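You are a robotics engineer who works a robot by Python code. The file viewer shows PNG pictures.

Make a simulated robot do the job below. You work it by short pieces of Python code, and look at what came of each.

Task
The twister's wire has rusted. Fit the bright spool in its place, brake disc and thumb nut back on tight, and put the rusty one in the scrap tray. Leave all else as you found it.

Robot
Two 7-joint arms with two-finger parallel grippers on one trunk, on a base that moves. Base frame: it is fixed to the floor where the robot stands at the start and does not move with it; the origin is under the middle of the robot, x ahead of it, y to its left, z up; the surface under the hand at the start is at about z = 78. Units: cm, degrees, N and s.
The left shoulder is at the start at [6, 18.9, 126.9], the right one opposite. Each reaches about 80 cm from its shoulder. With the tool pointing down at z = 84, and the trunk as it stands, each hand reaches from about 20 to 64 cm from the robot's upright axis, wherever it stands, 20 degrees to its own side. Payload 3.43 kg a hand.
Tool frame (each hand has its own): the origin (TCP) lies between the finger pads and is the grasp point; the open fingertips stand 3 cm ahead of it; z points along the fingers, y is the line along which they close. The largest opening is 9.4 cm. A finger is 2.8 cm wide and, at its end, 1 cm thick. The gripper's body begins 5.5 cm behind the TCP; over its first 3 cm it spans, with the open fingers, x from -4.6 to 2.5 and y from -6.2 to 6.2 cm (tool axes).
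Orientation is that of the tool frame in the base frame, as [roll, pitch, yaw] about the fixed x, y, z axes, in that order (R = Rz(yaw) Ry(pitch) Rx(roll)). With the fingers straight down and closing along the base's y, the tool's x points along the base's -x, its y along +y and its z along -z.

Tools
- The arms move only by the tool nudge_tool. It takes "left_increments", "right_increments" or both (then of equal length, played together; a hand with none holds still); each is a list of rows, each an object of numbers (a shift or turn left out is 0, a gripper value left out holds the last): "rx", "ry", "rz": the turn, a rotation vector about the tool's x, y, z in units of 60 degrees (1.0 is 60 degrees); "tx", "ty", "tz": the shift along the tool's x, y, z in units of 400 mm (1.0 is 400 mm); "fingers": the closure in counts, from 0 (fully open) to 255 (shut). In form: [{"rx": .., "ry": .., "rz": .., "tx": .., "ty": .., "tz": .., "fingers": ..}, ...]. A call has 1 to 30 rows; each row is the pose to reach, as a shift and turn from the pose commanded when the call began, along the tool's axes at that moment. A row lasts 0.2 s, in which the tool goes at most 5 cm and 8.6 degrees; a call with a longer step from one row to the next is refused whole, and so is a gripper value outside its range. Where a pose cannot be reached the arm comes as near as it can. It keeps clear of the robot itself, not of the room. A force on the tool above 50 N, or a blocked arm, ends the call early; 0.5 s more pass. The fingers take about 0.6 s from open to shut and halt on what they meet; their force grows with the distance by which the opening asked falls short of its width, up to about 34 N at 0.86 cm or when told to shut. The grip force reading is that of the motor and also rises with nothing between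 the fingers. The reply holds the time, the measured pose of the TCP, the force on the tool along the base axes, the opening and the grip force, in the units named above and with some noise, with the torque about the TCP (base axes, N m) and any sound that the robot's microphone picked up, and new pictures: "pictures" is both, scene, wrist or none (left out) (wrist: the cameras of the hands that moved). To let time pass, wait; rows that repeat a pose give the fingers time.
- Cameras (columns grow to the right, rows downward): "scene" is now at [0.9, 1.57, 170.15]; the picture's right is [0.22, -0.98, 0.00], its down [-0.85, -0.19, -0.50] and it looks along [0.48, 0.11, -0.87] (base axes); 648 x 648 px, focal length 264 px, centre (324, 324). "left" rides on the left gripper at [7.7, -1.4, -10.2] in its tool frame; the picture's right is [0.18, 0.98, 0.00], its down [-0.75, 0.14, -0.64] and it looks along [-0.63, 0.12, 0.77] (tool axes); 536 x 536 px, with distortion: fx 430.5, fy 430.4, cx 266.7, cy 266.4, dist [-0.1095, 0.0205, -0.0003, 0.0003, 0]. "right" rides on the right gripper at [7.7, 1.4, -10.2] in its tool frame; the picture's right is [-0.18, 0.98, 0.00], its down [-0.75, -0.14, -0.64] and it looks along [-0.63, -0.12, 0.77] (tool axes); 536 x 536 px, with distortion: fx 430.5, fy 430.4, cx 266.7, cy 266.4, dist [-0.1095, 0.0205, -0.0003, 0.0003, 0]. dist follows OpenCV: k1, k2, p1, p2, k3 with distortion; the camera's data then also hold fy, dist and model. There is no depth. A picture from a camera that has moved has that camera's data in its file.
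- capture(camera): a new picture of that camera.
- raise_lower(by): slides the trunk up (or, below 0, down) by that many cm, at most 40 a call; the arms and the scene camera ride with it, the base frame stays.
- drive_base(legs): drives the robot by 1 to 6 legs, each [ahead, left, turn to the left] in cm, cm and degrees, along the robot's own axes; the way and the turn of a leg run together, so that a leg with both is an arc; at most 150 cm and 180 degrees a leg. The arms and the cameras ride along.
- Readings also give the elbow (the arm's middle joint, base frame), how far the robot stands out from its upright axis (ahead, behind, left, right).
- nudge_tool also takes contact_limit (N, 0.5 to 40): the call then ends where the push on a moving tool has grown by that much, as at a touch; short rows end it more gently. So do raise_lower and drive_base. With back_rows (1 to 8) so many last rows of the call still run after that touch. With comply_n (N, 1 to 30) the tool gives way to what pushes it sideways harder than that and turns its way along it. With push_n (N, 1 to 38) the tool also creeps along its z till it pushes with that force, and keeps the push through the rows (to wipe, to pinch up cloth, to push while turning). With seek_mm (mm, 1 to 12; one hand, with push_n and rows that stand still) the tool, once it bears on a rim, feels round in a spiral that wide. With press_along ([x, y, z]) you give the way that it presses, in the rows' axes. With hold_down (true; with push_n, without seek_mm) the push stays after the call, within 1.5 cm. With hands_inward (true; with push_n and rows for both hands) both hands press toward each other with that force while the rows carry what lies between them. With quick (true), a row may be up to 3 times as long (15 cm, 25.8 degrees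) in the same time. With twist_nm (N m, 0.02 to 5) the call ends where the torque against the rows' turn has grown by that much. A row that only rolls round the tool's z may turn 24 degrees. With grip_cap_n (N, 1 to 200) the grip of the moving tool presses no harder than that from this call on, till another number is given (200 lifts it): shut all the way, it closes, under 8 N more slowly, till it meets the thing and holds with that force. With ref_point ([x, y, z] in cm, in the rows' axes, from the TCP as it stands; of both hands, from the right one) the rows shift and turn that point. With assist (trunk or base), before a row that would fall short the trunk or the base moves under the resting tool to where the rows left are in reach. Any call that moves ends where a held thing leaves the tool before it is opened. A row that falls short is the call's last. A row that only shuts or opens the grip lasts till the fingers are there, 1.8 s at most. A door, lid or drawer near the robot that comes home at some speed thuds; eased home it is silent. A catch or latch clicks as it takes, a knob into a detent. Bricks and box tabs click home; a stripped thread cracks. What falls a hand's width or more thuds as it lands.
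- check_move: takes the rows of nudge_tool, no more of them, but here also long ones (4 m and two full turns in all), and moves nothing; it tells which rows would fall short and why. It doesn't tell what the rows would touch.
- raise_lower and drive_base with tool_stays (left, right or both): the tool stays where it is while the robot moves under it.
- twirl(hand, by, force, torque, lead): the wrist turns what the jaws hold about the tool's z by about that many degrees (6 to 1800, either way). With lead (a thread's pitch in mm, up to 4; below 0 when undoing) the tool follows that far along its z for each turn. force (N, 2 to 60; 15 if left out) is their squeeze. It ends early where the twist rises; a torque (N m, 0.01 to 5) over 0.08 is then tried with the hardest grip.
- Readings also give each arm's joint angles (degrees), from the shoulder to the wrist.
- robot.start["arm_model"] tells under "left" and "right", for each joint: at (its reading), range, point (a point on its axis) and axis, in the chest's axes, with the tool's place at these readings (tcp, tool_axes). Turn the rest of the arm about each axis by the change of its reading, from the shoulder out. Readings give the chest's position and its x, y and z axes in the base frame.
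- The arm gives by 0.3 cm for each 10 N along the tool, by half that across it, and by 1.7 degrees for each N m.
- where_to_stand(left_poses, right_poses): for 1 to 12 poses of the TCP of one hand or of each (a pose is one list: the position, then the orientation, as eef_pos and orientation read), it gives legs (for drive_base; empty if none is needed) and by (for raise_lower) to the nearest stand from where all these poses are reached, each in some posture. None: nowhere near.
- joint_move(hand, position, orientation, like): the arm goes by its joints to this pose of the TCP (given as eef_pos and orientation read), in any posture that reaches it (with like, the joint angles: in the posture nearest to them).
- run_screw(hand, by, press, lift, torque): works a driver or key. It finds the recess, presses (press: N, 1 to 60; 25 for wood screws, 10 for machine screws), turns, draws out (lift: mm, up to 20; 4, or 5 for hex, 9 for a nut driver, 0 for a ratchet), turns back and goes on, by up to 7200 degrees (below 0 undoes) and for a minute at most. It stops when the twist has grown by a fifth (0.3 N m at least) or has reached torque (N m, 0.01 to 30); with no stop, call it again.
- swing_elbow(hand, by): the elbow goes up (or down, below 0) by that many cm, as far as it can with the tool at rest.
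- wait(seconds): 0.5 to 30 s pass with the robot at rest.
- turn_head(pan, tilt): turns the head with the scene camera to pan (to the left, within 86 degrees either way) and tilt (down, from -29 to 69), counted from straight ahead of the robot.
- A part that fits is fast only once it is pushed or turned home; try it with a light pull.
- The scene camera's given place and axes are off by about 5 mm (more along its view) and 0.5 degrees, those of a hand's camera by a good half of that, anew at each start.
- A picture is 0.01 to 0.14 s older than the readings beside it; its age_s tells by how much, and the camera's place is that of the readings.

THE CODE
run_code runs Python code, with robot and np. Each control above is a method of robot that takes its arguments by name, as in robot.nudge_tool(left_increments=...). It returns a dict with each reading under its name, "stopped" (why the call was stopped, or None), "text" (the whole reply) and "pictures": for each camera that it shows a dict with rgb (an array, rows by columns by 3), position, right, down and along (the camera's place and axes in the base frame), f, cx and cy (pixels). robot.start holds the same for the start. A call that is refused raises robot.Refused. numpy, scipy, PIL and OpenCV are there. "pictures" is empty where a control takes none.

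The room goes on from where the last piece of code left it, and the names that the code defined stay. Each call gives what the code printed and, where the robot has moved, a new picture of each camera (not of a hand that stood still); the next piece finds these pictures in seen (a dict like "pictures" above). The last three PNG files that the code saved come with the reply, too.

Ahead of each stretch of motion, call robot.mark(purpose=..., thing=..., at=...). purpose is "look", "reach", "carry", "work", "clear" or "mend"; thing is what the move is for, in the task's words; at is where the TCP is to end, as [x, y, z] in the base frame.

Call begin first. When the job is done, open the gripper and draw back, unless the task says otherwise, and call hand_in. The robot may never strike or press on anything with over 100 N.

Request:
begin()

```text
The code runs in /workdir/runs/start0.
time: 0.0
left_eef_pos: [42.07, 26.24, 103.68]
left_orientation: [-180.0, -0.1, -180.0]
left_force: [0.1, -0.4, -0.5]
left_torque: [0.0, 0.02, 0.03]
left_gripper_width: 9.4
left_grip_force: 0.1
left_joint angles: [11.5, 30.3, 21.8, 104.2, 0.0, 23.6, -11.5]
left_elbow: [27.97, 23.48, 147.32]
right_eef_pos: [32.63, -12.75, 108.04]
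right_orientation: [180.0, -0.1, -179.9]
right_force: [-0.4, 0.9, 0.3]
right_torque: [-0.04, 0.01, -0.01]
right_gripper_width: 9.41
right_grip_force: 0.0
right_joint angles: [-13.0, 11.1, 25.5, 125.0, 0.0, 18.3, 13.0]
right_elbow: [20.86, -15.17, 152.95]
trunk travel left (down, up): [-84.1, 14.9]
robot x, y, heading: [-0.53, 0.02, 0.1]
stands out: [46.9, 23.0, 32.4, 26.7]
chest position: [0.19, 0.04, 126.83]
chest axes: [[1.0, 0.0, -0.0015], [0.0, 1.0, -0.0004], [0.0015, 0.0004, 1.0]]
head pan, tilt: [12.7, 60.2]
at 0 s; pictures: scene, right, left
```

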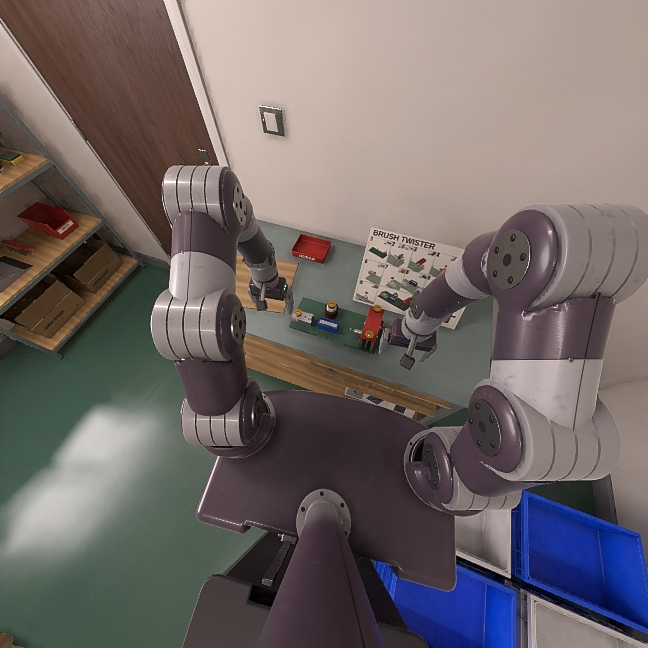

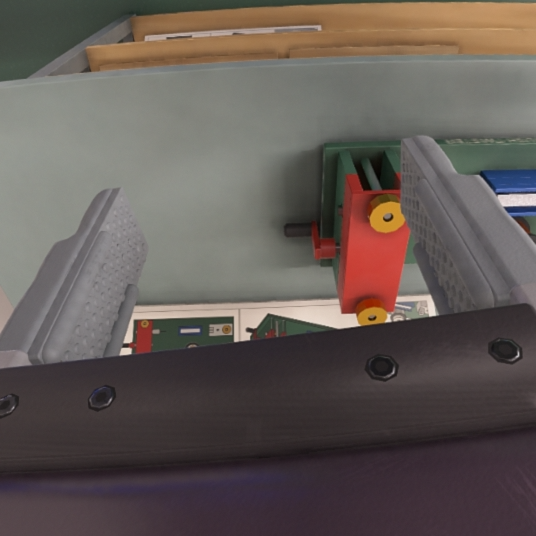

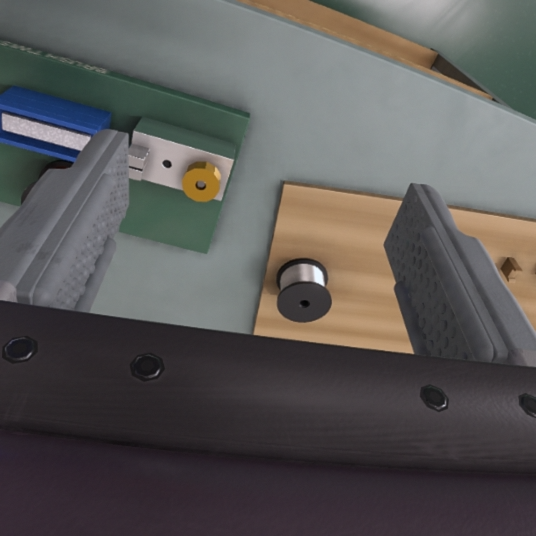

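```python
from PIL import Image
import cv2
print(robot.start.keys())
P=robot.start['pictures']
for k,v in P.items():
    print(k,{a:b for a,b in v.items() if a!='rgb'})
def crop(p,box,s,name):
    im=Image.fromarray(np.asarray(p['rgb']).astype(np.uint8)).crop(box)
    im=im.resize((int(im.width*s),int(im.height*s)),Image.LANCZOS); im.save(name)
crop(P['scene'],(230,210,480,380),5,'a.png')
crop(P['scene'],(345,220,475,335),9,'b.png')
print(robot.start['arm_model'])
```

```text
dict_keys(['stopped', 'text', 'time', 'left_eef_pos', 'left_orientation', 'left_force', 'left_torque', 'left_gripper_width', 'left_grip_force', 'left_joint angles', 'left_elbow', 'right_eef_pos', 'right_orientation', 'right_force', 'right_torque', 'right_gripper_width', 'right_grip_force', 'right_joint angles', 'right_elbow', 'trunk travel left (down, up)', 'robot x, y, heading', 'stands out', 'chest position', 'chest axes', 'head pan, tilt', 'pictures', 'arm_model'])
scene {'position': array([  0.9 ,   1.57, 170.15]), 'right': array([ 2.206e-01, -9.754e-01,  1.000e-04]), 'down': array([-0.8468, -0.1915, -0.4962]), 'along': array([ 0.484 ,  0.1094, -0.8682]), 'f': 263.8, 'cx': 324.0, 'cy': 324.0, 'age_s': 0.079}
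right {'position': array([ 24.92, -11.33, 118.03]), 'right': array([1.841e-01, 9.829e-01, 7.000e-04]), 'down': array([ 0.7539, -0.1416,  0.6417]), 'along': array([ 0.6307, -0.1176, -0.767 ]), 'f': 430.5, 'cx': 266.7, 'cy': 266.4, 'fy': 430.4, 'dist': array([-0.1095,  0.0205, -0.0003,  0.0003,  0.    ]), 'model': 'radial', 'age_s': 0.09}
left {'position': array([ 34.41,  24.86, 113.57]), 'right': array([-1.844e-01,  9.828e-01, -4.000e-04]), 'down': array([0.7546, 0.1418, 0.6406]), 'along': array([ 0.6297,  0.1178, -0.7678]), 'f': 430.5, 'cx': 266.7, 'cy': 266.4, 'fy': 430.4, 'dist': array([-0.1095,  0.0205, -0.0003,  0.0003,  0.    ]), 'model': 'radial', 'age_s': 0.077}
{'left': {'at': [11.49, 30.28, 21.85, 104.21, 0.0, 23.64, -11.5], 'range': [[-129.0, 129.0], [-18.0, 155.0], [-26.0, 95.0], [2.0, 147.0], [-164.0, 164.0], [-115.0, 55.0], [-172.0, 172.0]], 'point': [[5.83, 18.83, -9.94], [5.81, 18.83, 0.06], [13.64, 20.42, 13.78], [28.0, 23.34, 20.81], [34.52, 24.67, 14.28], [41.78, 26.14, -2.55], [41.8, 26.15, -9.55]], 'axis': [[-0.0015, -0.0004, 1.0], [-0.1993, 0.9799, 0.0001], [-0.1993, 0.9799, 0.0001], [-0.1993, 0.9799, 0.0001], [-0.3947, -0.0804, 0.9153], [-0.1993, 0.9799, 0.0001], [-0.0019, -0.0005, 1.0]], 'slides': [False, False, False, False, False, False, False], 'tcp': [41.82, 26.15, -23.05], 'tool_axes': [[-1.0, 0.0, -0.0019], [0.0, 1.0, 0.0005], [0.0019, 0.0005, -1.0]]}, 'right': {'at': [-12.95, 11.13, 25.51, 125.03, -0.02, 18.31, 12.97], 'range': [[-129.0, 129.0], [-18.0, 155.0], [-26.0, 95.0], [2.0, 147.0], [-164.0, 164.0], [-115.0, 55.0], [-172.0, 172.0]], 'point': [[5.83, -18.93, -9.96], [5.81, -18.94, 0.04], [8.78, -18.26, 15.62], [20.71, -15.51, 26.31], [26.58, -14.16, 19.19], [32.24, -12.86, 1.74], [32.25, -12.85, -5.26]], 'axis': [[0.0015, 0.0004, -1.0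], [-0.2242, 0.9745, 0.0001], [-0.2242, 0.9745, 0.0001], [-0.2242, 0.9745, 0.0001], [0.3078, 0.0709, -0.9488], [-0.2245, 0.9745, 0.0], [0.0019, 0.0004, -1.0]], 'slides': [False, False, False, False, False, False, False], 'tcp': [32.28, -12.85, -18.76], 'tool_axes': [[-1.0, 0.0, -0.0019], [0.0, 1.0, 0.0004], [0.0019, 0.0004, -1.0]]}}
at 0 s; pictures: a.png, b.png
```

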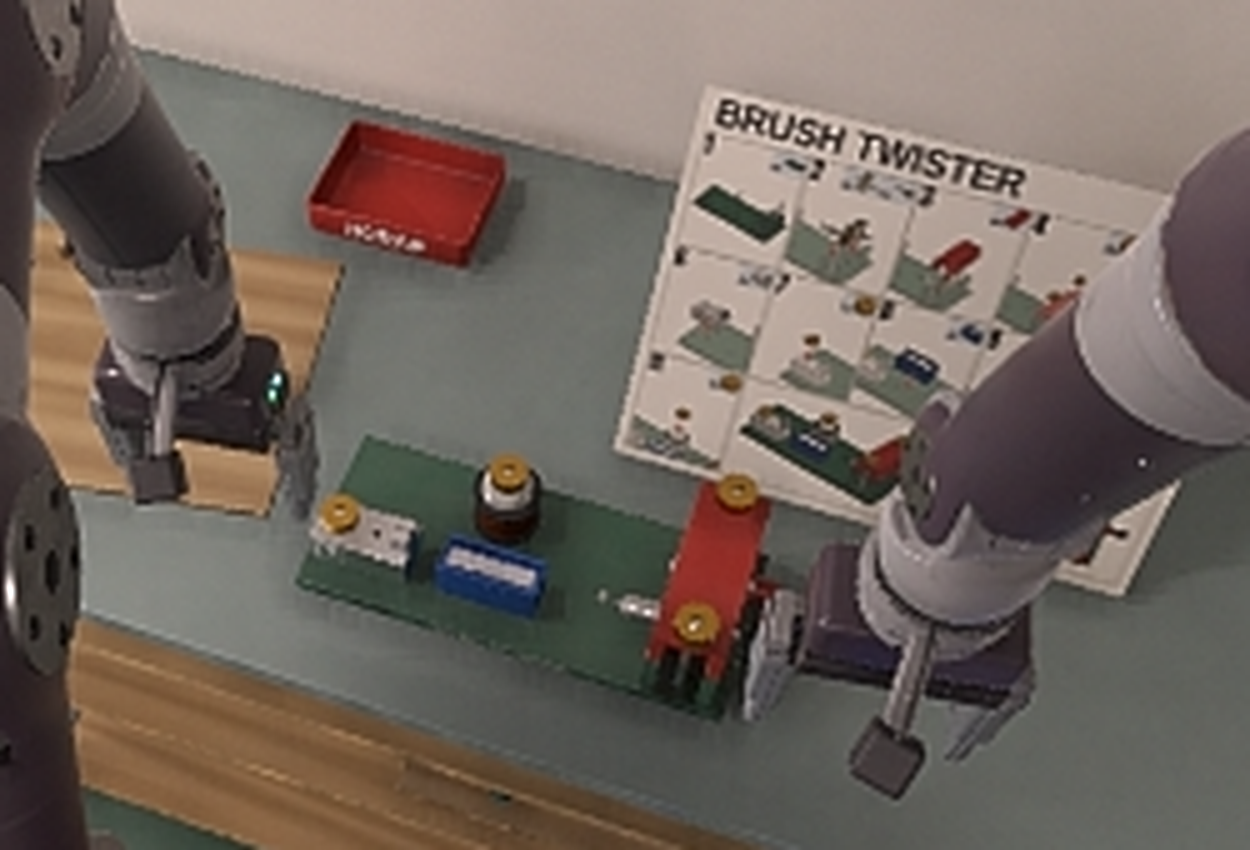

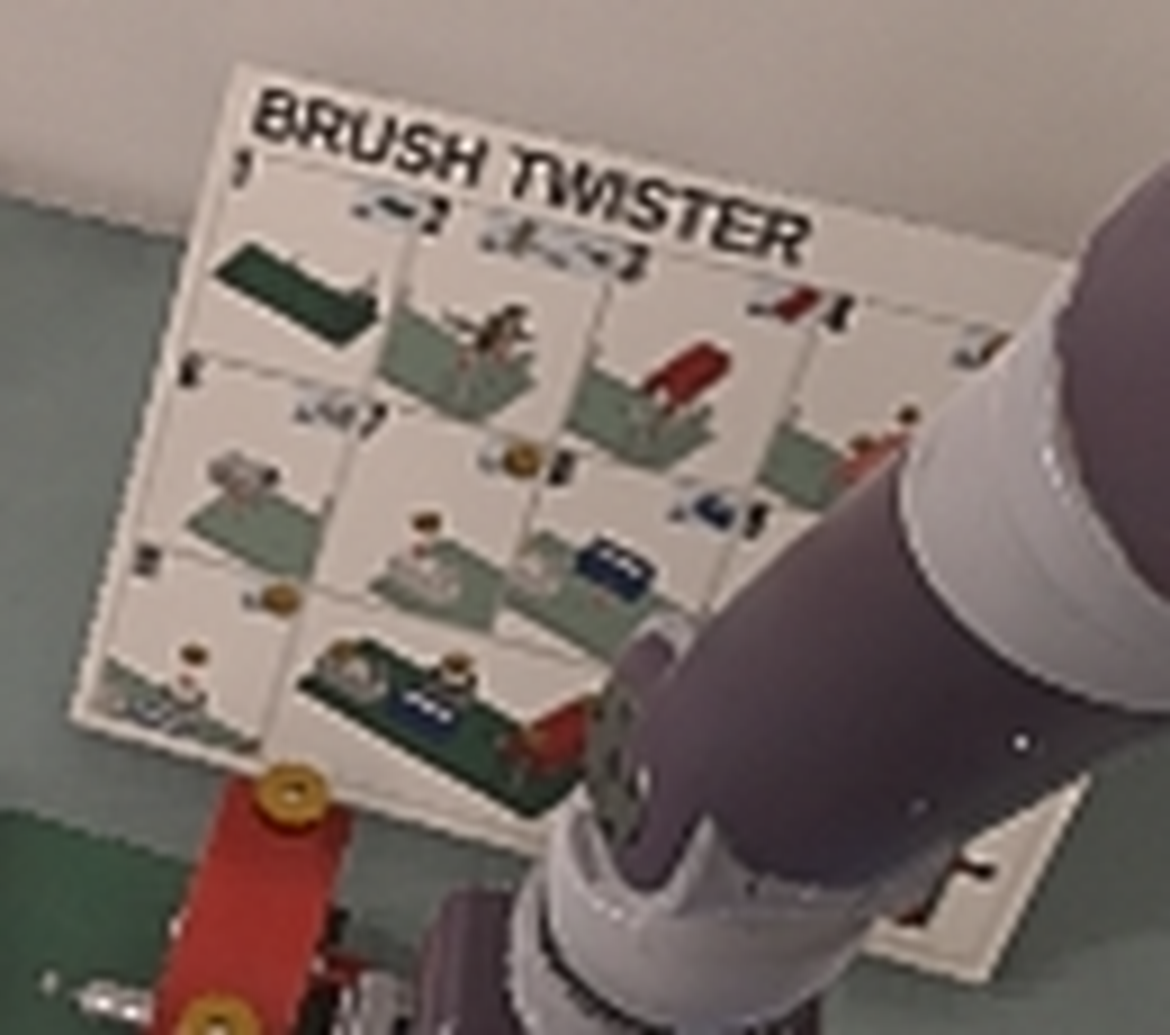

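```python
from scipy.spatial.transform import Rotation as Rot
def ray(p,u,v):
    if 'dist' in p:
        K=np.array([[p['f'],0,p['cx']],[0,p['fy'],p['cy']],[0,0,1]])
        x,y=cv2.undistortPoints(np.array([[[u,v]]],float),K,np.array(p['dist'],float))[0,0]
    else:
        x=(u-p['cx'])/p['f']; y=(v-p['cy'])/p['f']
    d=x*np.array(p['right'])+y*np.array(p['down'])+np.array(p['along'])
    return np.array(p['position'],float),d/np.linalg.norm(d)
def onz(p,u,v,z):
    o,d=ray(p,u,v); return o+d*(z-o[2])/d[2]
def proj(p,X):
    X=np.atleast_2d(np.array(X,float))-p['position']
    c=np.stack([X@p['right'],X@p['down'],X@p['along']],1)
    x=c[:,0]/c[:,2]; y=c[:,1]/c[:,2]
    if 'dist' in p:
        k1,k2,p1,p2,k3=p['dist']; r2=x*x+y*y; s=1+k1*r2+k2*r2*r2
        x,y=x*s+2*p1*x*y+p2*(r2+2*x*x), y*s+p1*(r2+2*y*y)+2*p2*x*y
    return np.stack([p['cx']+p['f']*x,p['cy']+p.get('fy',p['f'])*y],1)
def tri(*obs):
    A=np.zeros((3,3));b=np.zeros(3);R=[]
    for p,u,v in obs:
        o,d=ray(p,u,v);M=np.eye(3)-np.outer(d,d);A+=M;b+=M@o;R.append((o,M))
    X=np.linalg.solve(A,b); return X,[round(float(np.linalg.norm(M@(X-o))),2) for o,M in R]
def avg(cam,n=6):
    ps=[robot.capture(camera=cam) for i in range(n)]
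    ps=[(q['pictures'][cam] if 'pictures' in q else q) for q in ps]
    p=dict(ps[-1]); p['rgb']=np.mean([q['rgb'] for q in ps],0).round().astype(np.uint8)
    for k in ['position','right','down','along']: p[k]=np.mean([q[k] for q in ps],0)
    return p
S0=avg('scene');L0=avg('left');R0=avg('right')
np.set_printoptions(precision=2,suppress=True)
crop(S0,(280,280,400,360),10,'a.png')
crop(L0,(0,30,536,360),2.4,'b.png')
crop(R0,(100,130,536,370),3,'c.png')
print(tri((S0,298,312.5),(L0,201,185)))
print(tri((S0,369,334.5),(R0,388,216)))
print(tri((S0,377.5,308),(R0,372,317)))
```

```text
(array([50.74, 22.96, 85.48]), [0.07, 0.07])
(array([47.04, -4.58, 86.44]), [0.13, 0.13])
(array([58.33, -6.3 , 87.57]), [0.37, 0.37])
at 0 s; pictures: a.png, b.png, c.png
```

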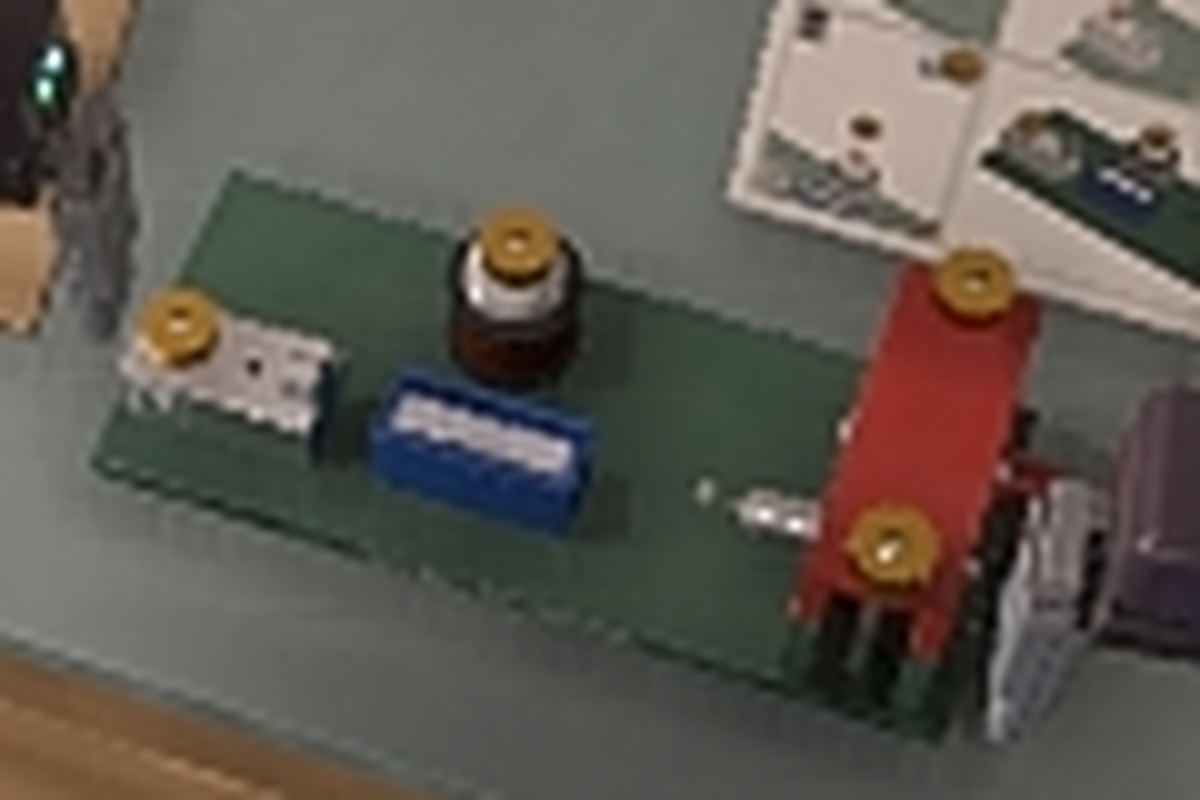

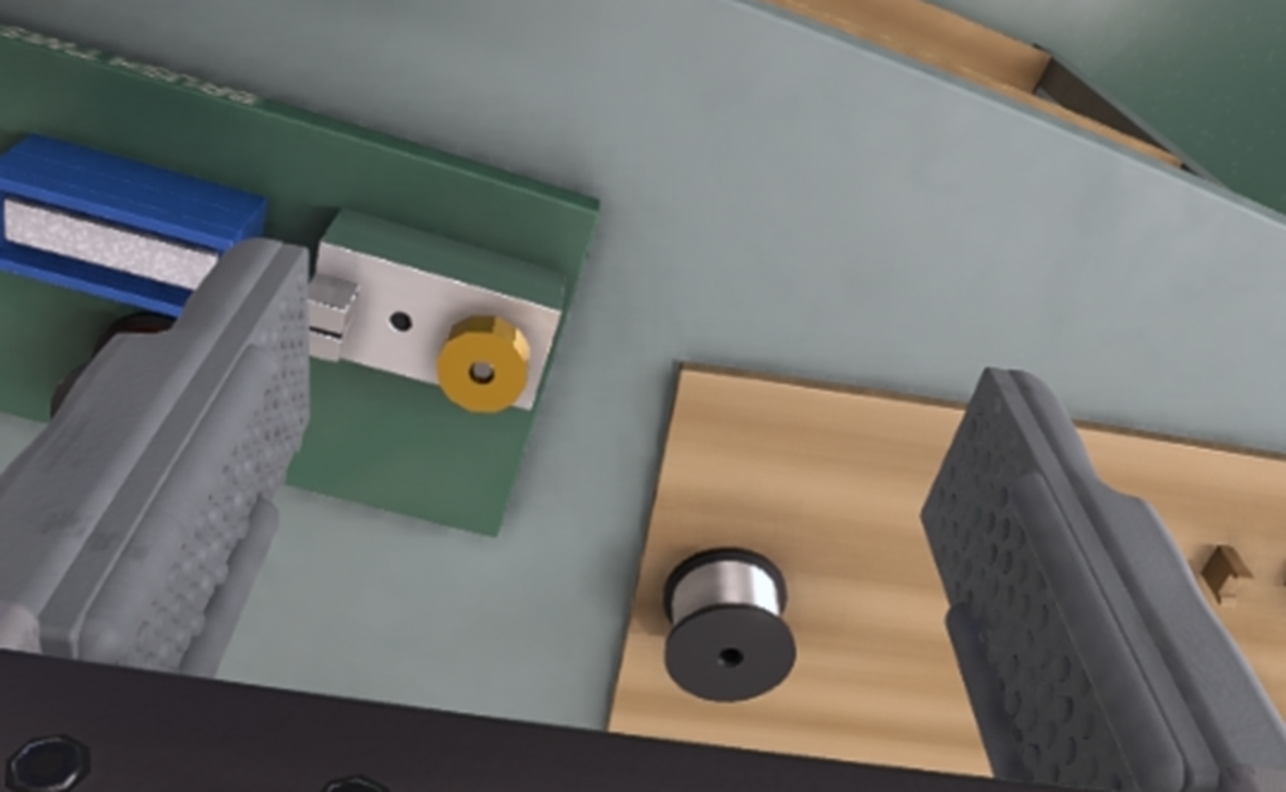

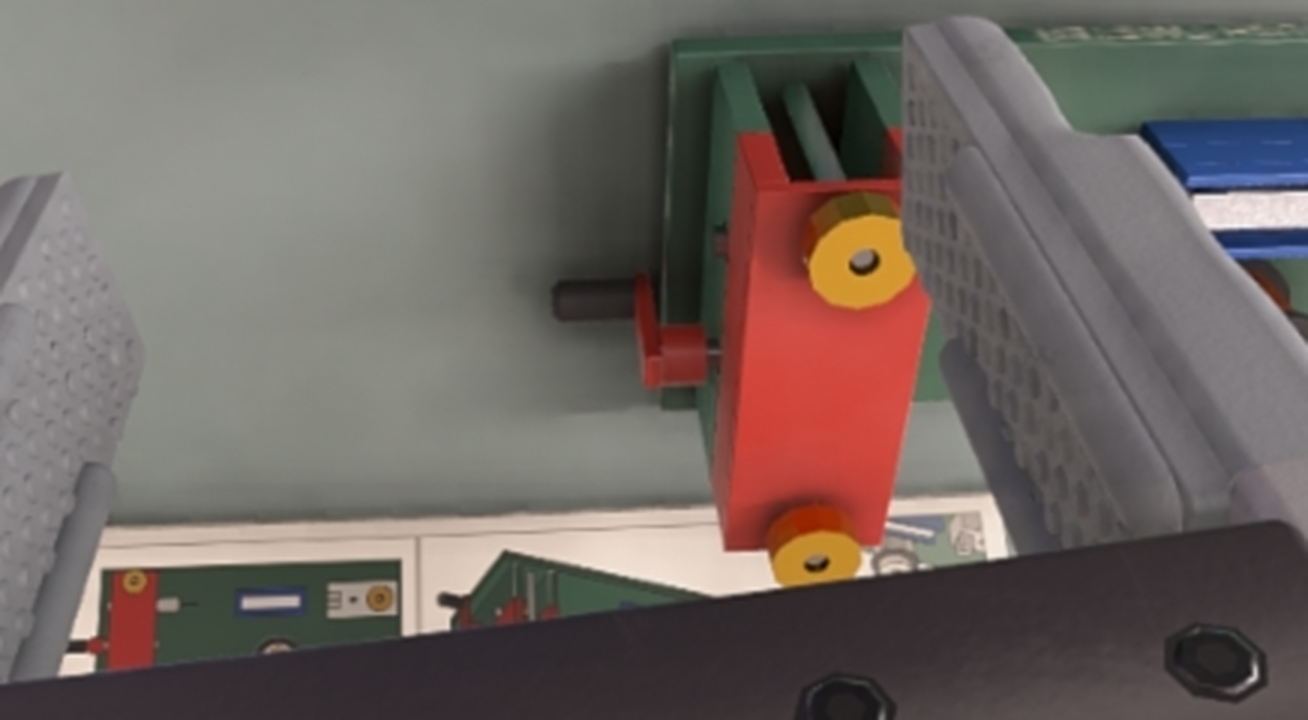

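```python
def c2(box,s,u,v): return box[0]+u/s-0.5, box[1]+v/s-0.5
sS=lambda u,v:c2((280,280),10,u,v); sL=lambda u,v:c2((0,30),2.4,u,v); sR=lambda u,v:c2((100,130),3,u,v)
print('plate far-left',tri((S0,*sS(237,172)),(L0,*sL(498,534))))
print('plate near-left',tri((S0,*sS(92,462)),(L0,*sL(598,210))))
print('board',tri((S0,*sS(35,328)),(L0,*sL(682,370))))
print('plate near right',tri((S0,*sS(947,735)),(R0,*sR(675,54))))
print('tail nut',tri((S0,*sS(180,320)),(L0,*sL(482,372))))
print('nut',tri((S0,*sS(893,545)),(R0,*sR(863,260))))
for z in (84,85,86,87,88): print('spool nut',z,onz(S0,*sS(519,240),z))
for z in (78.5,79,79.5): print('rusty bottom front',z,onz(S0,*sS(512,388),z))
for z in (81,82,82.5,83): print('bright top',onz(L0,*sL(730,657),z),np.linalg.norm(onz(L0,*sL(665,652),z)-onz(L0,*sL(796,652),z)))
for z in (78.5,79): print('bright bottom',onz(L0,*sL(726,597),z),np.linalg.norm(onz(L0,*sL(664,597),z)-onz(L0,*sL(788,597),z)))
s1=lambda u,v:c2((230,210),5,u,v)
for q in [(355,122),(507,157),(470,242),(307,202)]: print('tray',onz(S0,*s1(*q),81))
for q in [(617,450),(1125,597),(708,88)]: print('poster',onz(S0,*s1(*q),78))
```

```text
plate far-left (array([61.23, 23.99, 80.57]), [0.39, 0.39])
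plate near-left (array([46.19, 25.67, 82.19]), [0.03, 0.03])
board (array([50.73, 29.22, 83.34]), [0.14, 0.14])
plate near right (array([46.41, -8.69, 72.77]), [0.16, 0.16])
tail nut (array([50.27, 22.96, 86.58]), [0.25, 0.25])
nut (array([47.57, -4.52, 85.74]), [0.1, 0.1])
spool nut 84 [58.63 11.63 84.  ]
spool nut 85 [57.96 11.52 85.  ]
spool nut 86 [57.29 11.4  86.  ]
spool nut 87 [56.62 11.28 87.  ]
spool nut 88 [55.95 11.17 88.  ]
rusty bottom front 78.5 [55.19 11.06 78.5 ]
rusty bottom front 79 [54.89 11.01 79.  ]
rusty bottom front 79.5 [54.59 10.95 79.5 ]
bright top [65.41 34.66 81.  ] 5.78806530041191
bright top [64.46 34.36 82.  ] 5.610353746822358
bright top [63.98 34.21 82.5 ] 5.521497970027574
bright top [63.51 34.06 83.  ] 5.432642193232798
bright bottom [64.11 34.32 78.5 ] 5.624684495924965
bright bottom [63.69 34.19 79.  ] 5.544492244771199
tray [97.05 34.96 81.  ]
tray [95.64 19.63 81.  ]
tray [84.28 20.65 81.  ]
tray [85.81 36.5  81.  ]
poster [66.68  3.85 78.  ]
poster [ 61.54 -37.99  78.  ]
poster [113.     2.32  78.  ]
at 0 s; pictures: none, as the robot has not moved
```

```python
crop(S0,(150,440,480,648),4,'a.png')
crop(S0,(220,310,520,450),4.5,'b.png')
for q in [(250,335),(350,367),(465,406)]: print('front edge',onz(S0,*q,78))
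for q in [(260,220),(360,245)]: print('back edge',onz(S0,*q,78))
for q in [(0,87),(270,62),(536,60)]: print('front edge R',onz(R0,*q,78))
for q in [(240,5),(530,115)]: print('front edge L',onz(L0,*q,78))
for z in (10,20,30,40): print('base corner',z,onz(S0,212,576,z), onz(S0,185,640,z), onz(S0,238,575,z))
for pitch in (0,-30,-45,-60):
    R=(Rot.from_euler('y',pitch,degrees=True)*Rot.from_euler('xyz',[180,0,180],degrees=True))
    e=R.as_euler('xyz',degrees=True)
    r=robot.where_to_stand(left_poses=[[90,28,83,*e]])
    print(pitch,R.as_matrix()[:,2],r['text'] if isinstance(r,dict) else r)
```

```text
front edge [41.   40.45 78.  ]
front edge [36.6  -0.17 78.  ]
front edge [ 31.43 -40.92  78.  ]
back edge [105.62  59.32  78.  ]
back edge [99.21  5.88 78.  ]
front edge R [ 31.56 -38.1   78.  ]
front edge R [ 34.75 -12.85  78.  ]
front edge R [38.31 11.09 78.  ]
front edge L [39.38 23.78 78.  ]
front edge L [42.54 49.62 78.  ]
base corner 10 [-49.04  42.21  10.  ] [-69.9   44.71  10.  ] [-46.13  30.86  10.  ]
base corner 20 [-45.92  39.67  20.  ] [-65.48  42.01  20.  ] [-43.2   29.04  20.  ]
base corner 30 [-42.81  37.13  30.  ] [-61.06  39.32  30.  ] [-40.26  27.21  30.  ]
base corner 40 [-39.69  34.59  40.  ] [-56.64  36.63  40.  ] [-37.32  25.38  40.  ]
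0 [ 0.  0. -1.] legs: None
by: None
-30 [ 0.5   0.   -0.87] legs: [[15.0, 22.5, 0.0], [0.0, 0.0, -90.0]]
by: -20.0
-45 [ 0.71  0.   -0.71] legs: [[15.0, 7.5, 0.0], [0.0, 0.0, -15.0]]
by: -30.0
-60 [ 0.87  0.   -0.5 ] legs: [[15.0, 7.5, 0.0], [0.0, 0.0, -15.0]]
by: -30.0
at 0 s; pictures: scene, a.png, b.png
```

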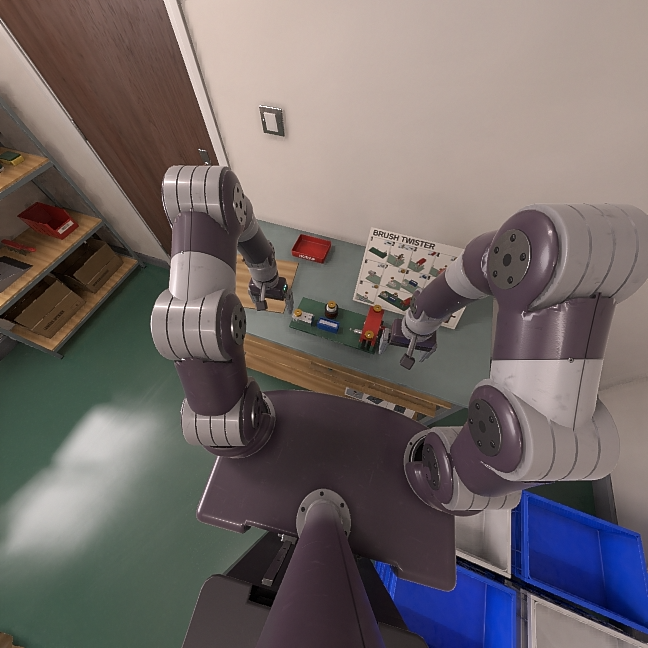

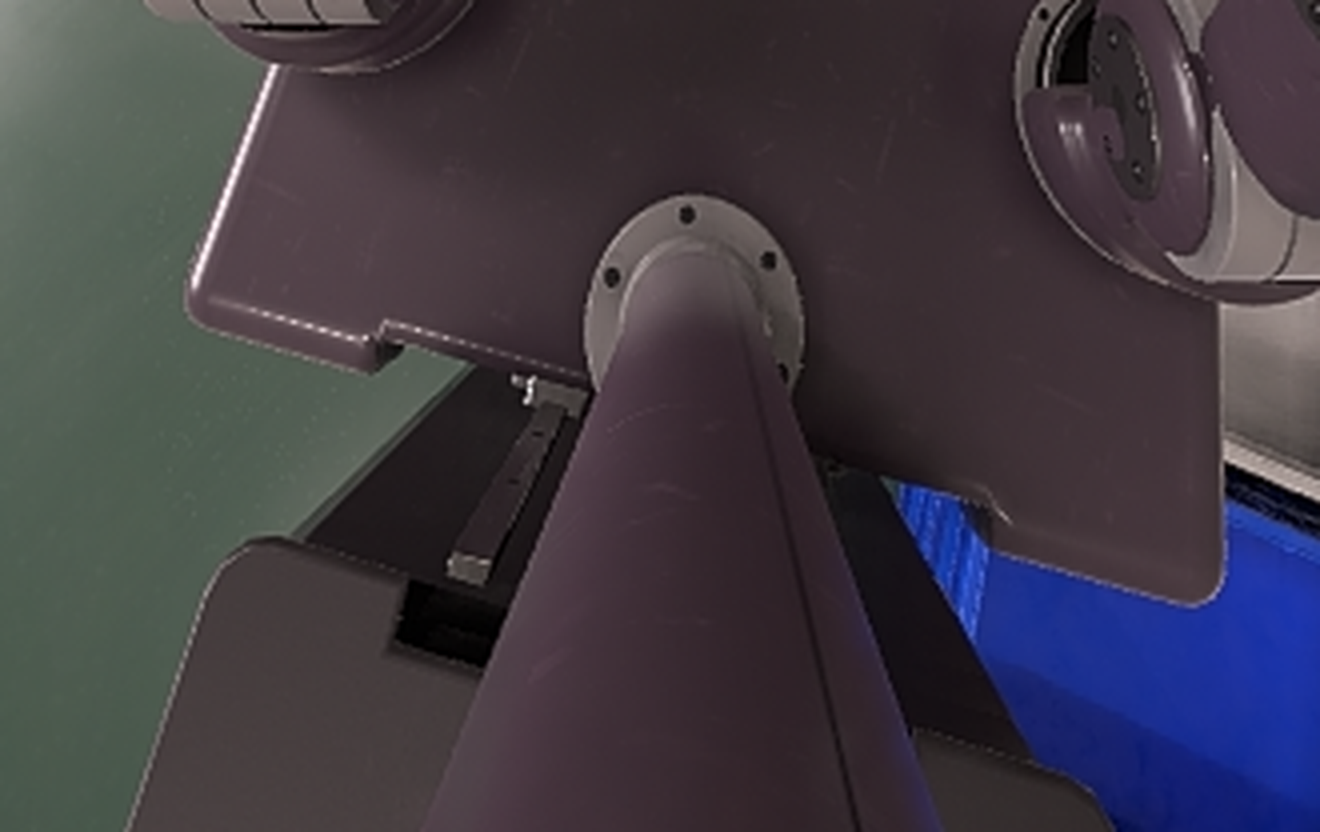

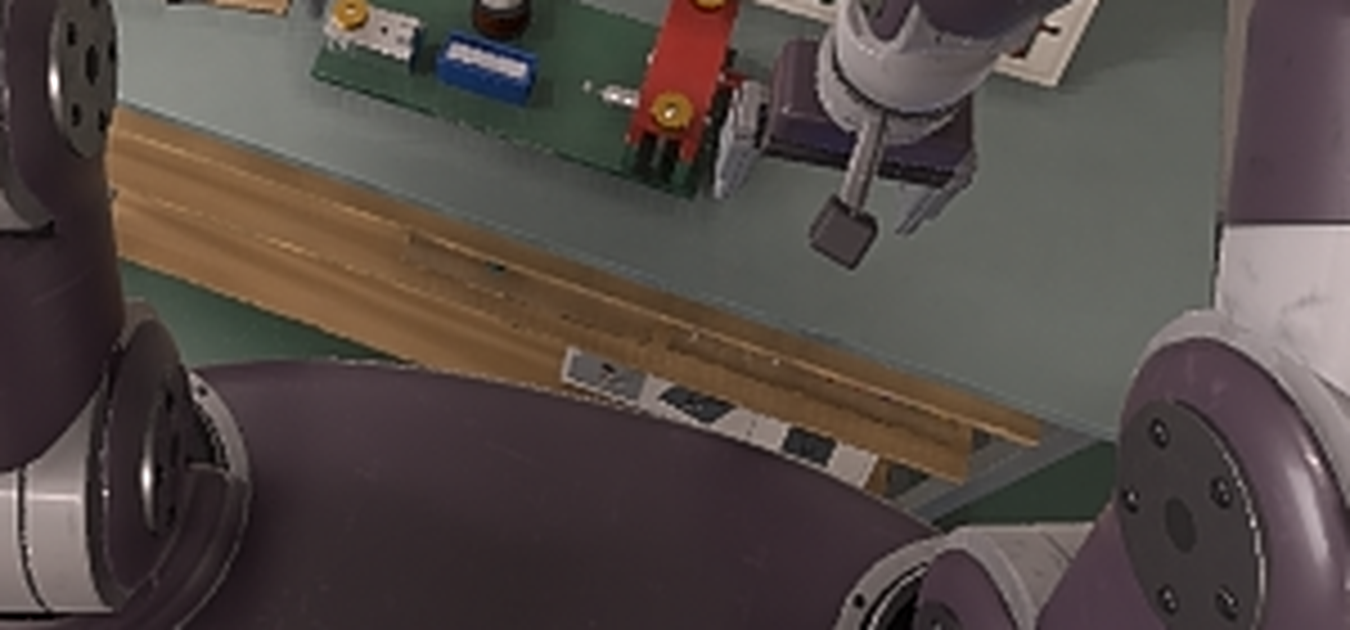

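```python
from scipy.optimize import least_squares
AM=robot.start['arm_model']
def fk(h,q):
    m=AM[h]; T=np.eye(4)
    for i in range(7):
        a=np.array(m['axis'][i]);a=a/np.linalg.norm(a);p=np.array(m['point'][i])
        R=Rot.from_rotvec(a*np.radians(q[i]-m['at'][i])).as_matrix()
        A=np.eye(4);A[:3,:3]=R;A[:3,3]=p-R@p;T=T@A
    return T[:3,:3]@np.array(m['tcp'])+T[:3,3], T[:3,:3]@np.array(m['tool_axes']).T
DOWN=Rot.from_euler('xyz',[180,0,180],degrees=True)
def ori(yaw=0,tilt=0): return Rot.from_euler('z',yaw,degrees=True)*Rot.from_euler('y',-tilt,degrees=True)*DOWN
def ik(h,pos,R,stand):
    x,y,hd,z=stand; Rb=Rot.from_euler('z',hd,degrees=True)
    c=np.array([x,y,z])+Rb.apply([0.72,0,0])
    p=Rb.inv().apply(np.array(pos)-c); Rr=Rb.inv()*R
    rg=np.array(AM[h]['range']); q0=np.array(AM[h]['at'])
    def f(q):
        a,b=fk(h,q); return np.r_[a-p,20*(Rot.from_matrix(b)*Rr.inv()).as_rotvec(),0.001*(q-q0)]
    s=least_squares(f,q0,bounds=(rg[:,0],rg[:,1])); return s.x.round(0),round(float(np.linalg.norm(s.fun[:6])),2)
for q in [(310,228),(465,265)]: print('tray foot',onz(S0,*s1(*q),78))
for st in [(14.5,7.5,-15,112),(14.5,7.5,-15,117)]:
    print(st)
    for h,p,yw,t in [('right',(57,11.3,88),20,0),('right',(57,11.3,100),20,0),('right',(48,-8,102),0,0),('left',(57,11.3,86),-15,0),('left',(57,11.3,96),-15,0),('left',(57,11.3,82.5),-15,35),('left',(57,11.3,92.5),-15,35),('left',(90,28,82),3,35),('left',(90,28,90),3,35),('left',(90,28,82),3,30),('left',(64,34,83),0,0),('left',(64,34,95),0,0)]:
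        print(h,p,yw,t,*ik(h,p,ori(yw,t),st))
E=lambda R:list(R.as_euler('xyz',degrees=True))
print(robot.where_to_stand(left_poses=[[89,28,82,*E(ori(3,40))],[57,11.3,82.5,*E(ori(-15,40))],[57,11.3,86,*E(ori(-15,0))],[64,34,83,*E(ori(0,0))]],right_poses=[[57,11.3,88,*E(ori(20,0))]])['text'])
```

```text
tray foot [85.49 36.45 78.  ]
tray foot [84.19 21.11 78.  ]
(14.5, 7.5, -15, 112)
right (57, 11.3, 88) 20 0 [-45.  49.  11.  80.   0.  40.  10.] 0.0
right (57, 11.3, 100) 20 0 [-45.  38.   7.  81.   0.  55.  10.] 0.0
right (48, -8, 102) 0 0 [-23.   9.  15. 115.   0.  41.   8.] 0.0
left (57, 11.3, 86) -15 0 [ -7.  31.  26. 108.   0.  16.   7.] 0.0
left (57, 11.3, 96) -15 0 [ -7.  18.  19. 113.   0.  31.   7.] 0.0
left (57, 11.3, 82.5) -15 35 [-11.  26.  50. 113.   9. -45.   3.] 0.0
left (57, 11.3, 92.5) -15 35 [-11.   9.  39. 128.  12. -30.  -2.] 0.0
left (90, 28, 82) 3 35 [19. 73.  7. 56.  3.  9. -3.] 0.0
left (90, 28, 90) 3 35 [19. 62.  8. 62.  2. 14. -2.] 0.0
left (90, 28, 82) 3 30 [19. 76.  4. 51.  1. 18. -2.] 0.0
left (64, 34, 83) 0 0 [ 30.  43.  22.  94.  -0.  21. -15.] 0.0
left (64, 34, 95) 0 0 [ 30.  28.  16. 100.  -0.  36. -15.] 0.0
(14.5, 7.5, -15, 117)
right (57, 11.3, 88) 20 0 [-45.  56.  12.  77.   0.  35.  10.] 0.0
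right (57, 11.3, 100) 20 0 [-45.  42.   9.  81.   0.  48.  10.] 0.0
right (48, -8, 102) 0 0 [-23.  14.  19. 116.   0.  31.   8.] 0.0
left (57, 11.3, 86) -15 0 [ -7.  38.  29. 103.   0.  10.   7.] 0.0
left (57, 11.3, 96) -15 0 [ -7.  24.  23. 111.   0.  23.   7.] 0.0
left (57, 11.3, 82.5) -15 35 [-11.  37.  53. 104.   8. -49.   4.] 0.0
left (57, 11.3, 92.5) -15 35 [-11.  17.  46. 121.  10. -38.   1.] 0.0
left (90, 28, 82) 3 35 [19. 83.  5. 49.  3.  8. -3.] 0.0
left (90, 28, 90) 3 35 [19. 69.  8. 59.  2. 10. -3.] 0.0
left (90, 28, 82) 3 30 [19. 86.  2. 45.  1. 18. -2.] 0.0
left (64, 34, 83) 0 0 [ 30.  50.  23.  90.  -0.  17. -15.] 0.0
left (64, 34, 95) 0 0 [ 30.  33.  19.  99.  -0.  29. -15.] 0.0
legs: [[15.0, 7.5, 0.0], [0.0, 0.0, -15.0]]
by: -20.0
at 0 s; pictures: scene
```

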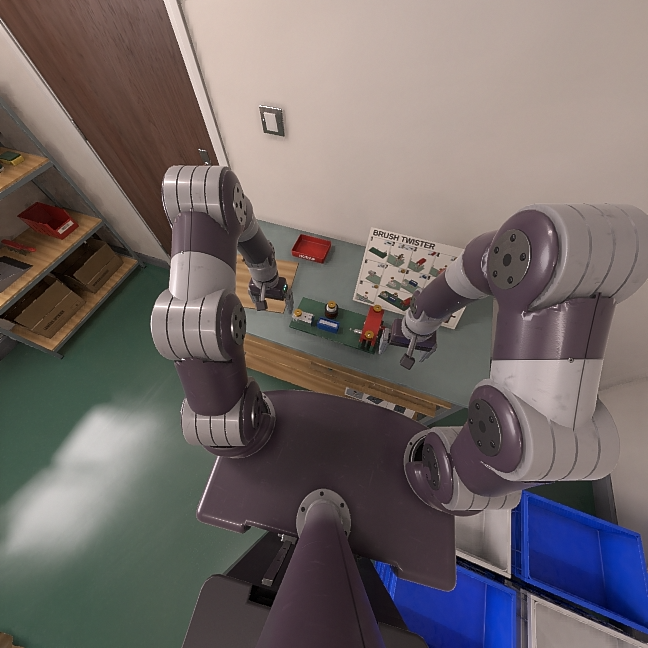

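```python
th=np.radians(-15);V=np.array([[np.sin(th)/th,-(1-np.cos(th))/th],[(1-np.cos(th))/th,np.sin(th)/th]])
a,l=np.linalg.solve(V,[14.0,7.5]);print(a,l)
robot.mark(purpose="reach",thing="thumb nut of the rusty spool",at=[42,-13,108])
r=robot.drive_base(legs=[[float(a),float(l),-15]]);print(r['text'])
ST=r
S1=avg('scene');L1=avg('left');R1=avg('right')
crop(S1,(150,230,450,430),4,'a.png')
```

```text
12.938198731843402 9.28970987678523
time: 2.1
left_eef_pos: [61.64, 21.99, 103.63]
left_orientation: [-179.9, 0.0, 165.0]
left_force: [0.0, 0.0, -0.5]
left_torque: [-0.01, 0.04, 0.0]
left_gripper_width: 9.4
left_grip_force: 0.0
left_joint angles: [11.5, 30.2, 21.8, 104.2, 0.0, 23.7, -11.6]
left_elbow: [47.41, 22.87, 147.71]
right_eef_pos: [42.22, -13.26, 108.05]
right_orientation: [-179.8, -0.2, 164.9]
right_force: [-0.6, -0.7, 0.3]
right_torque: [0.0, 0.01, -0.01]
right_gripper_width: 9.41
right_grip_force: 0.0
right_joint angles: [-13.0, 11.1, 25.5, 125.1, -0.1, 18.4, 13.1]
right_elbow: [30.23, -12.72, 153.24]
trunk travel left (down, up): [-84.1, 14.9]
robot x, y, heading: [14.12, 7.73, -15.3]
stands out: [46.9, 25.0, 32.5, 26.7]
chest position: [14.25, 7.47, 126.92]
chest axes: [[0.9658, -0.2593, -0.0013], [0.2593, 0.9658, -0.0003], [0.0013, 0.0, 1.0]]
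head pan, tilt: [12.7, 60.2]
at 2 s; pictures: scene, right, left, a.png
```

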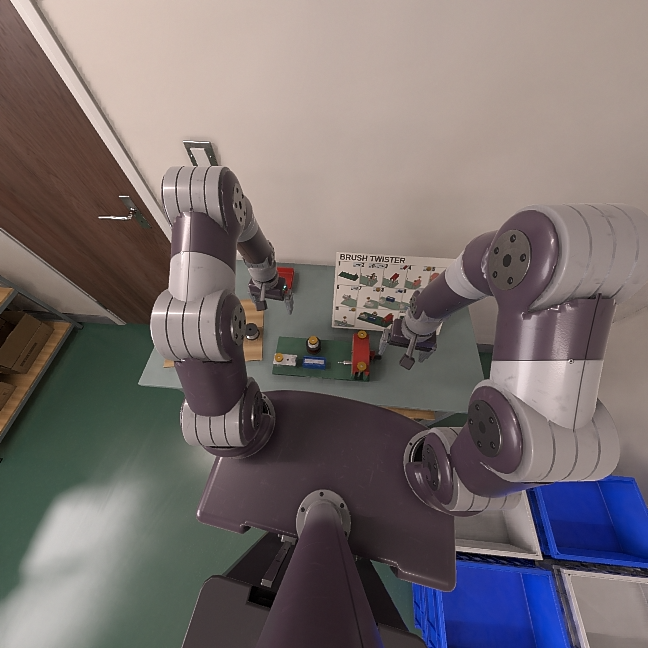

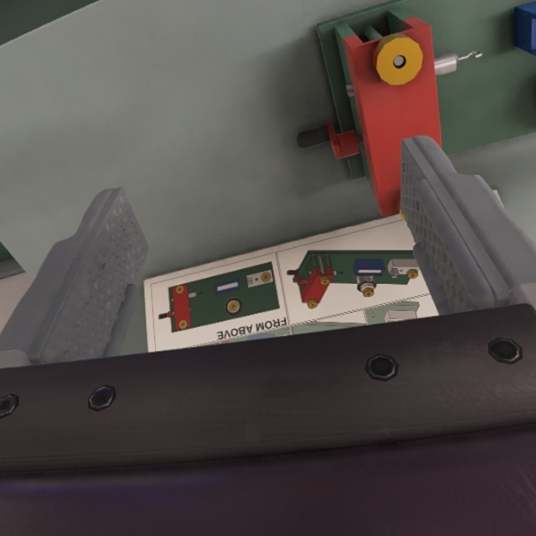

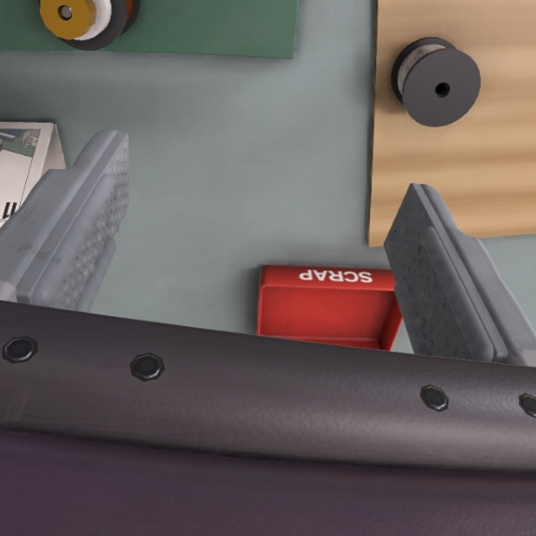

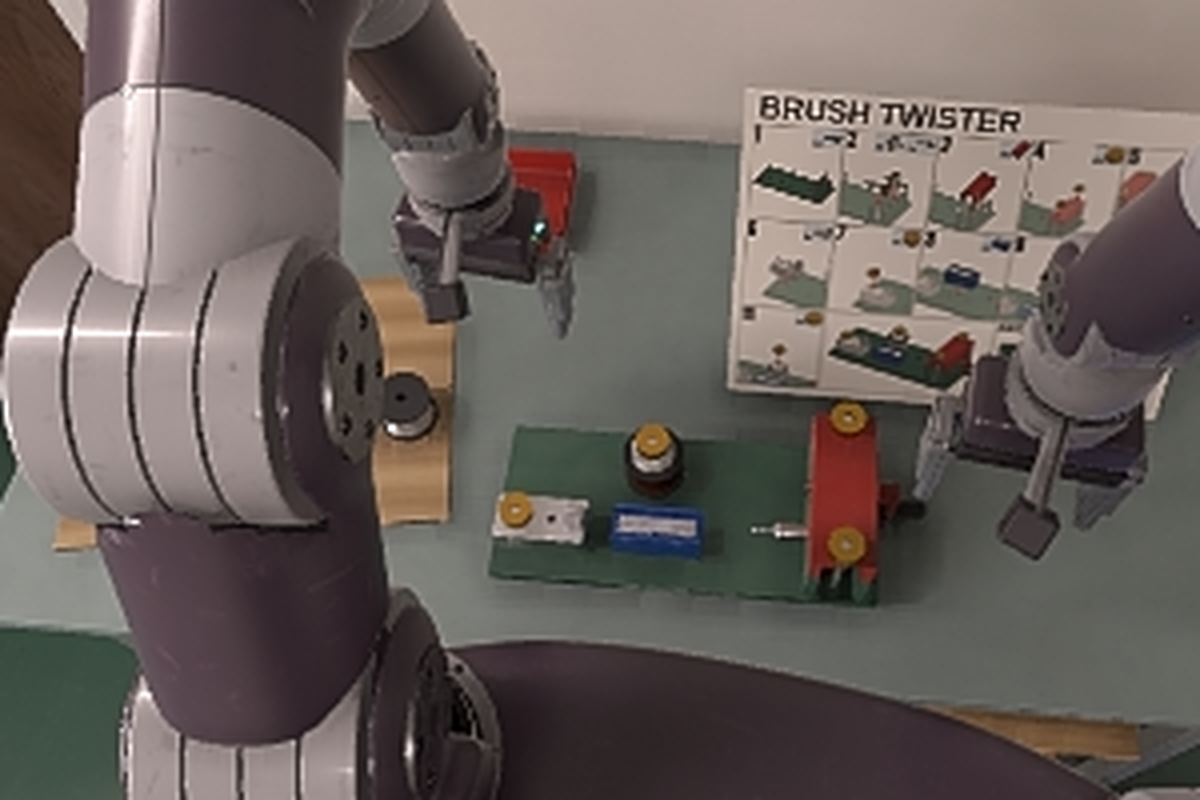

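```python
crop(L1,(20,0,160,70),8,'a.png')
crop(L1,(370,20,500,140),7,'b.png')
crop(R1,(270,230,430,330),7,'c.png')
print('bright top',tri((L0,*sL(730,657)),(L1,442,89.5)))
print('plate far-left',tri((L0,*sL(498,534)),(L1,293,58)))
print('nut',tri((S0,*sS(519,240)),(S1,*c2((150,230),4,653,438)),(L1,65,12)))
print('gear nut',tri((R0,*sR(863,260)),(R1,399.5,61)))
for q in [(260,265),(395,270)]: print('tray foot',onz(L1,*q,78))
for q in [(260,286),(395,291),(256,335),(390,350)]: print('tray rim',onz(L1,*q,80.5),onz(L1,*q,81))
print('board',onz(L1,368,246,78.6))
```

```text
bright top (array([64.  , 34.31, 82.54]), [0.11, 0.11])
plate far-left (array([62.16, 23.86, 78.82]), [0.04, 0.04])
nut (array([56.4 , 11.15, 87.61]), [0.17, 0.21, 0.04])
gear nut (array([45.14, -5.19, 89.34]), [0.11, 0.11])
tray foot [83.17 19.56 78.  ]
tray foot [85.01 34.28 78.  ]
tray rim [83.95 19.52 80.5 ] [83.5  19.57 81.  ]
tray rim [85.79 33.8  80.5 ] [85.31 33.63 81.  ]
tray rim [91.61 18.39 80.5 ] [91.04 18.46 81.  ]
tray rim [95.72 34.39 80.5 ] [95.09 34.21 81.  ]
board [80.99 30.89 78.6 ]
at 2 s; pictures: a.png, b.png, c.png
```

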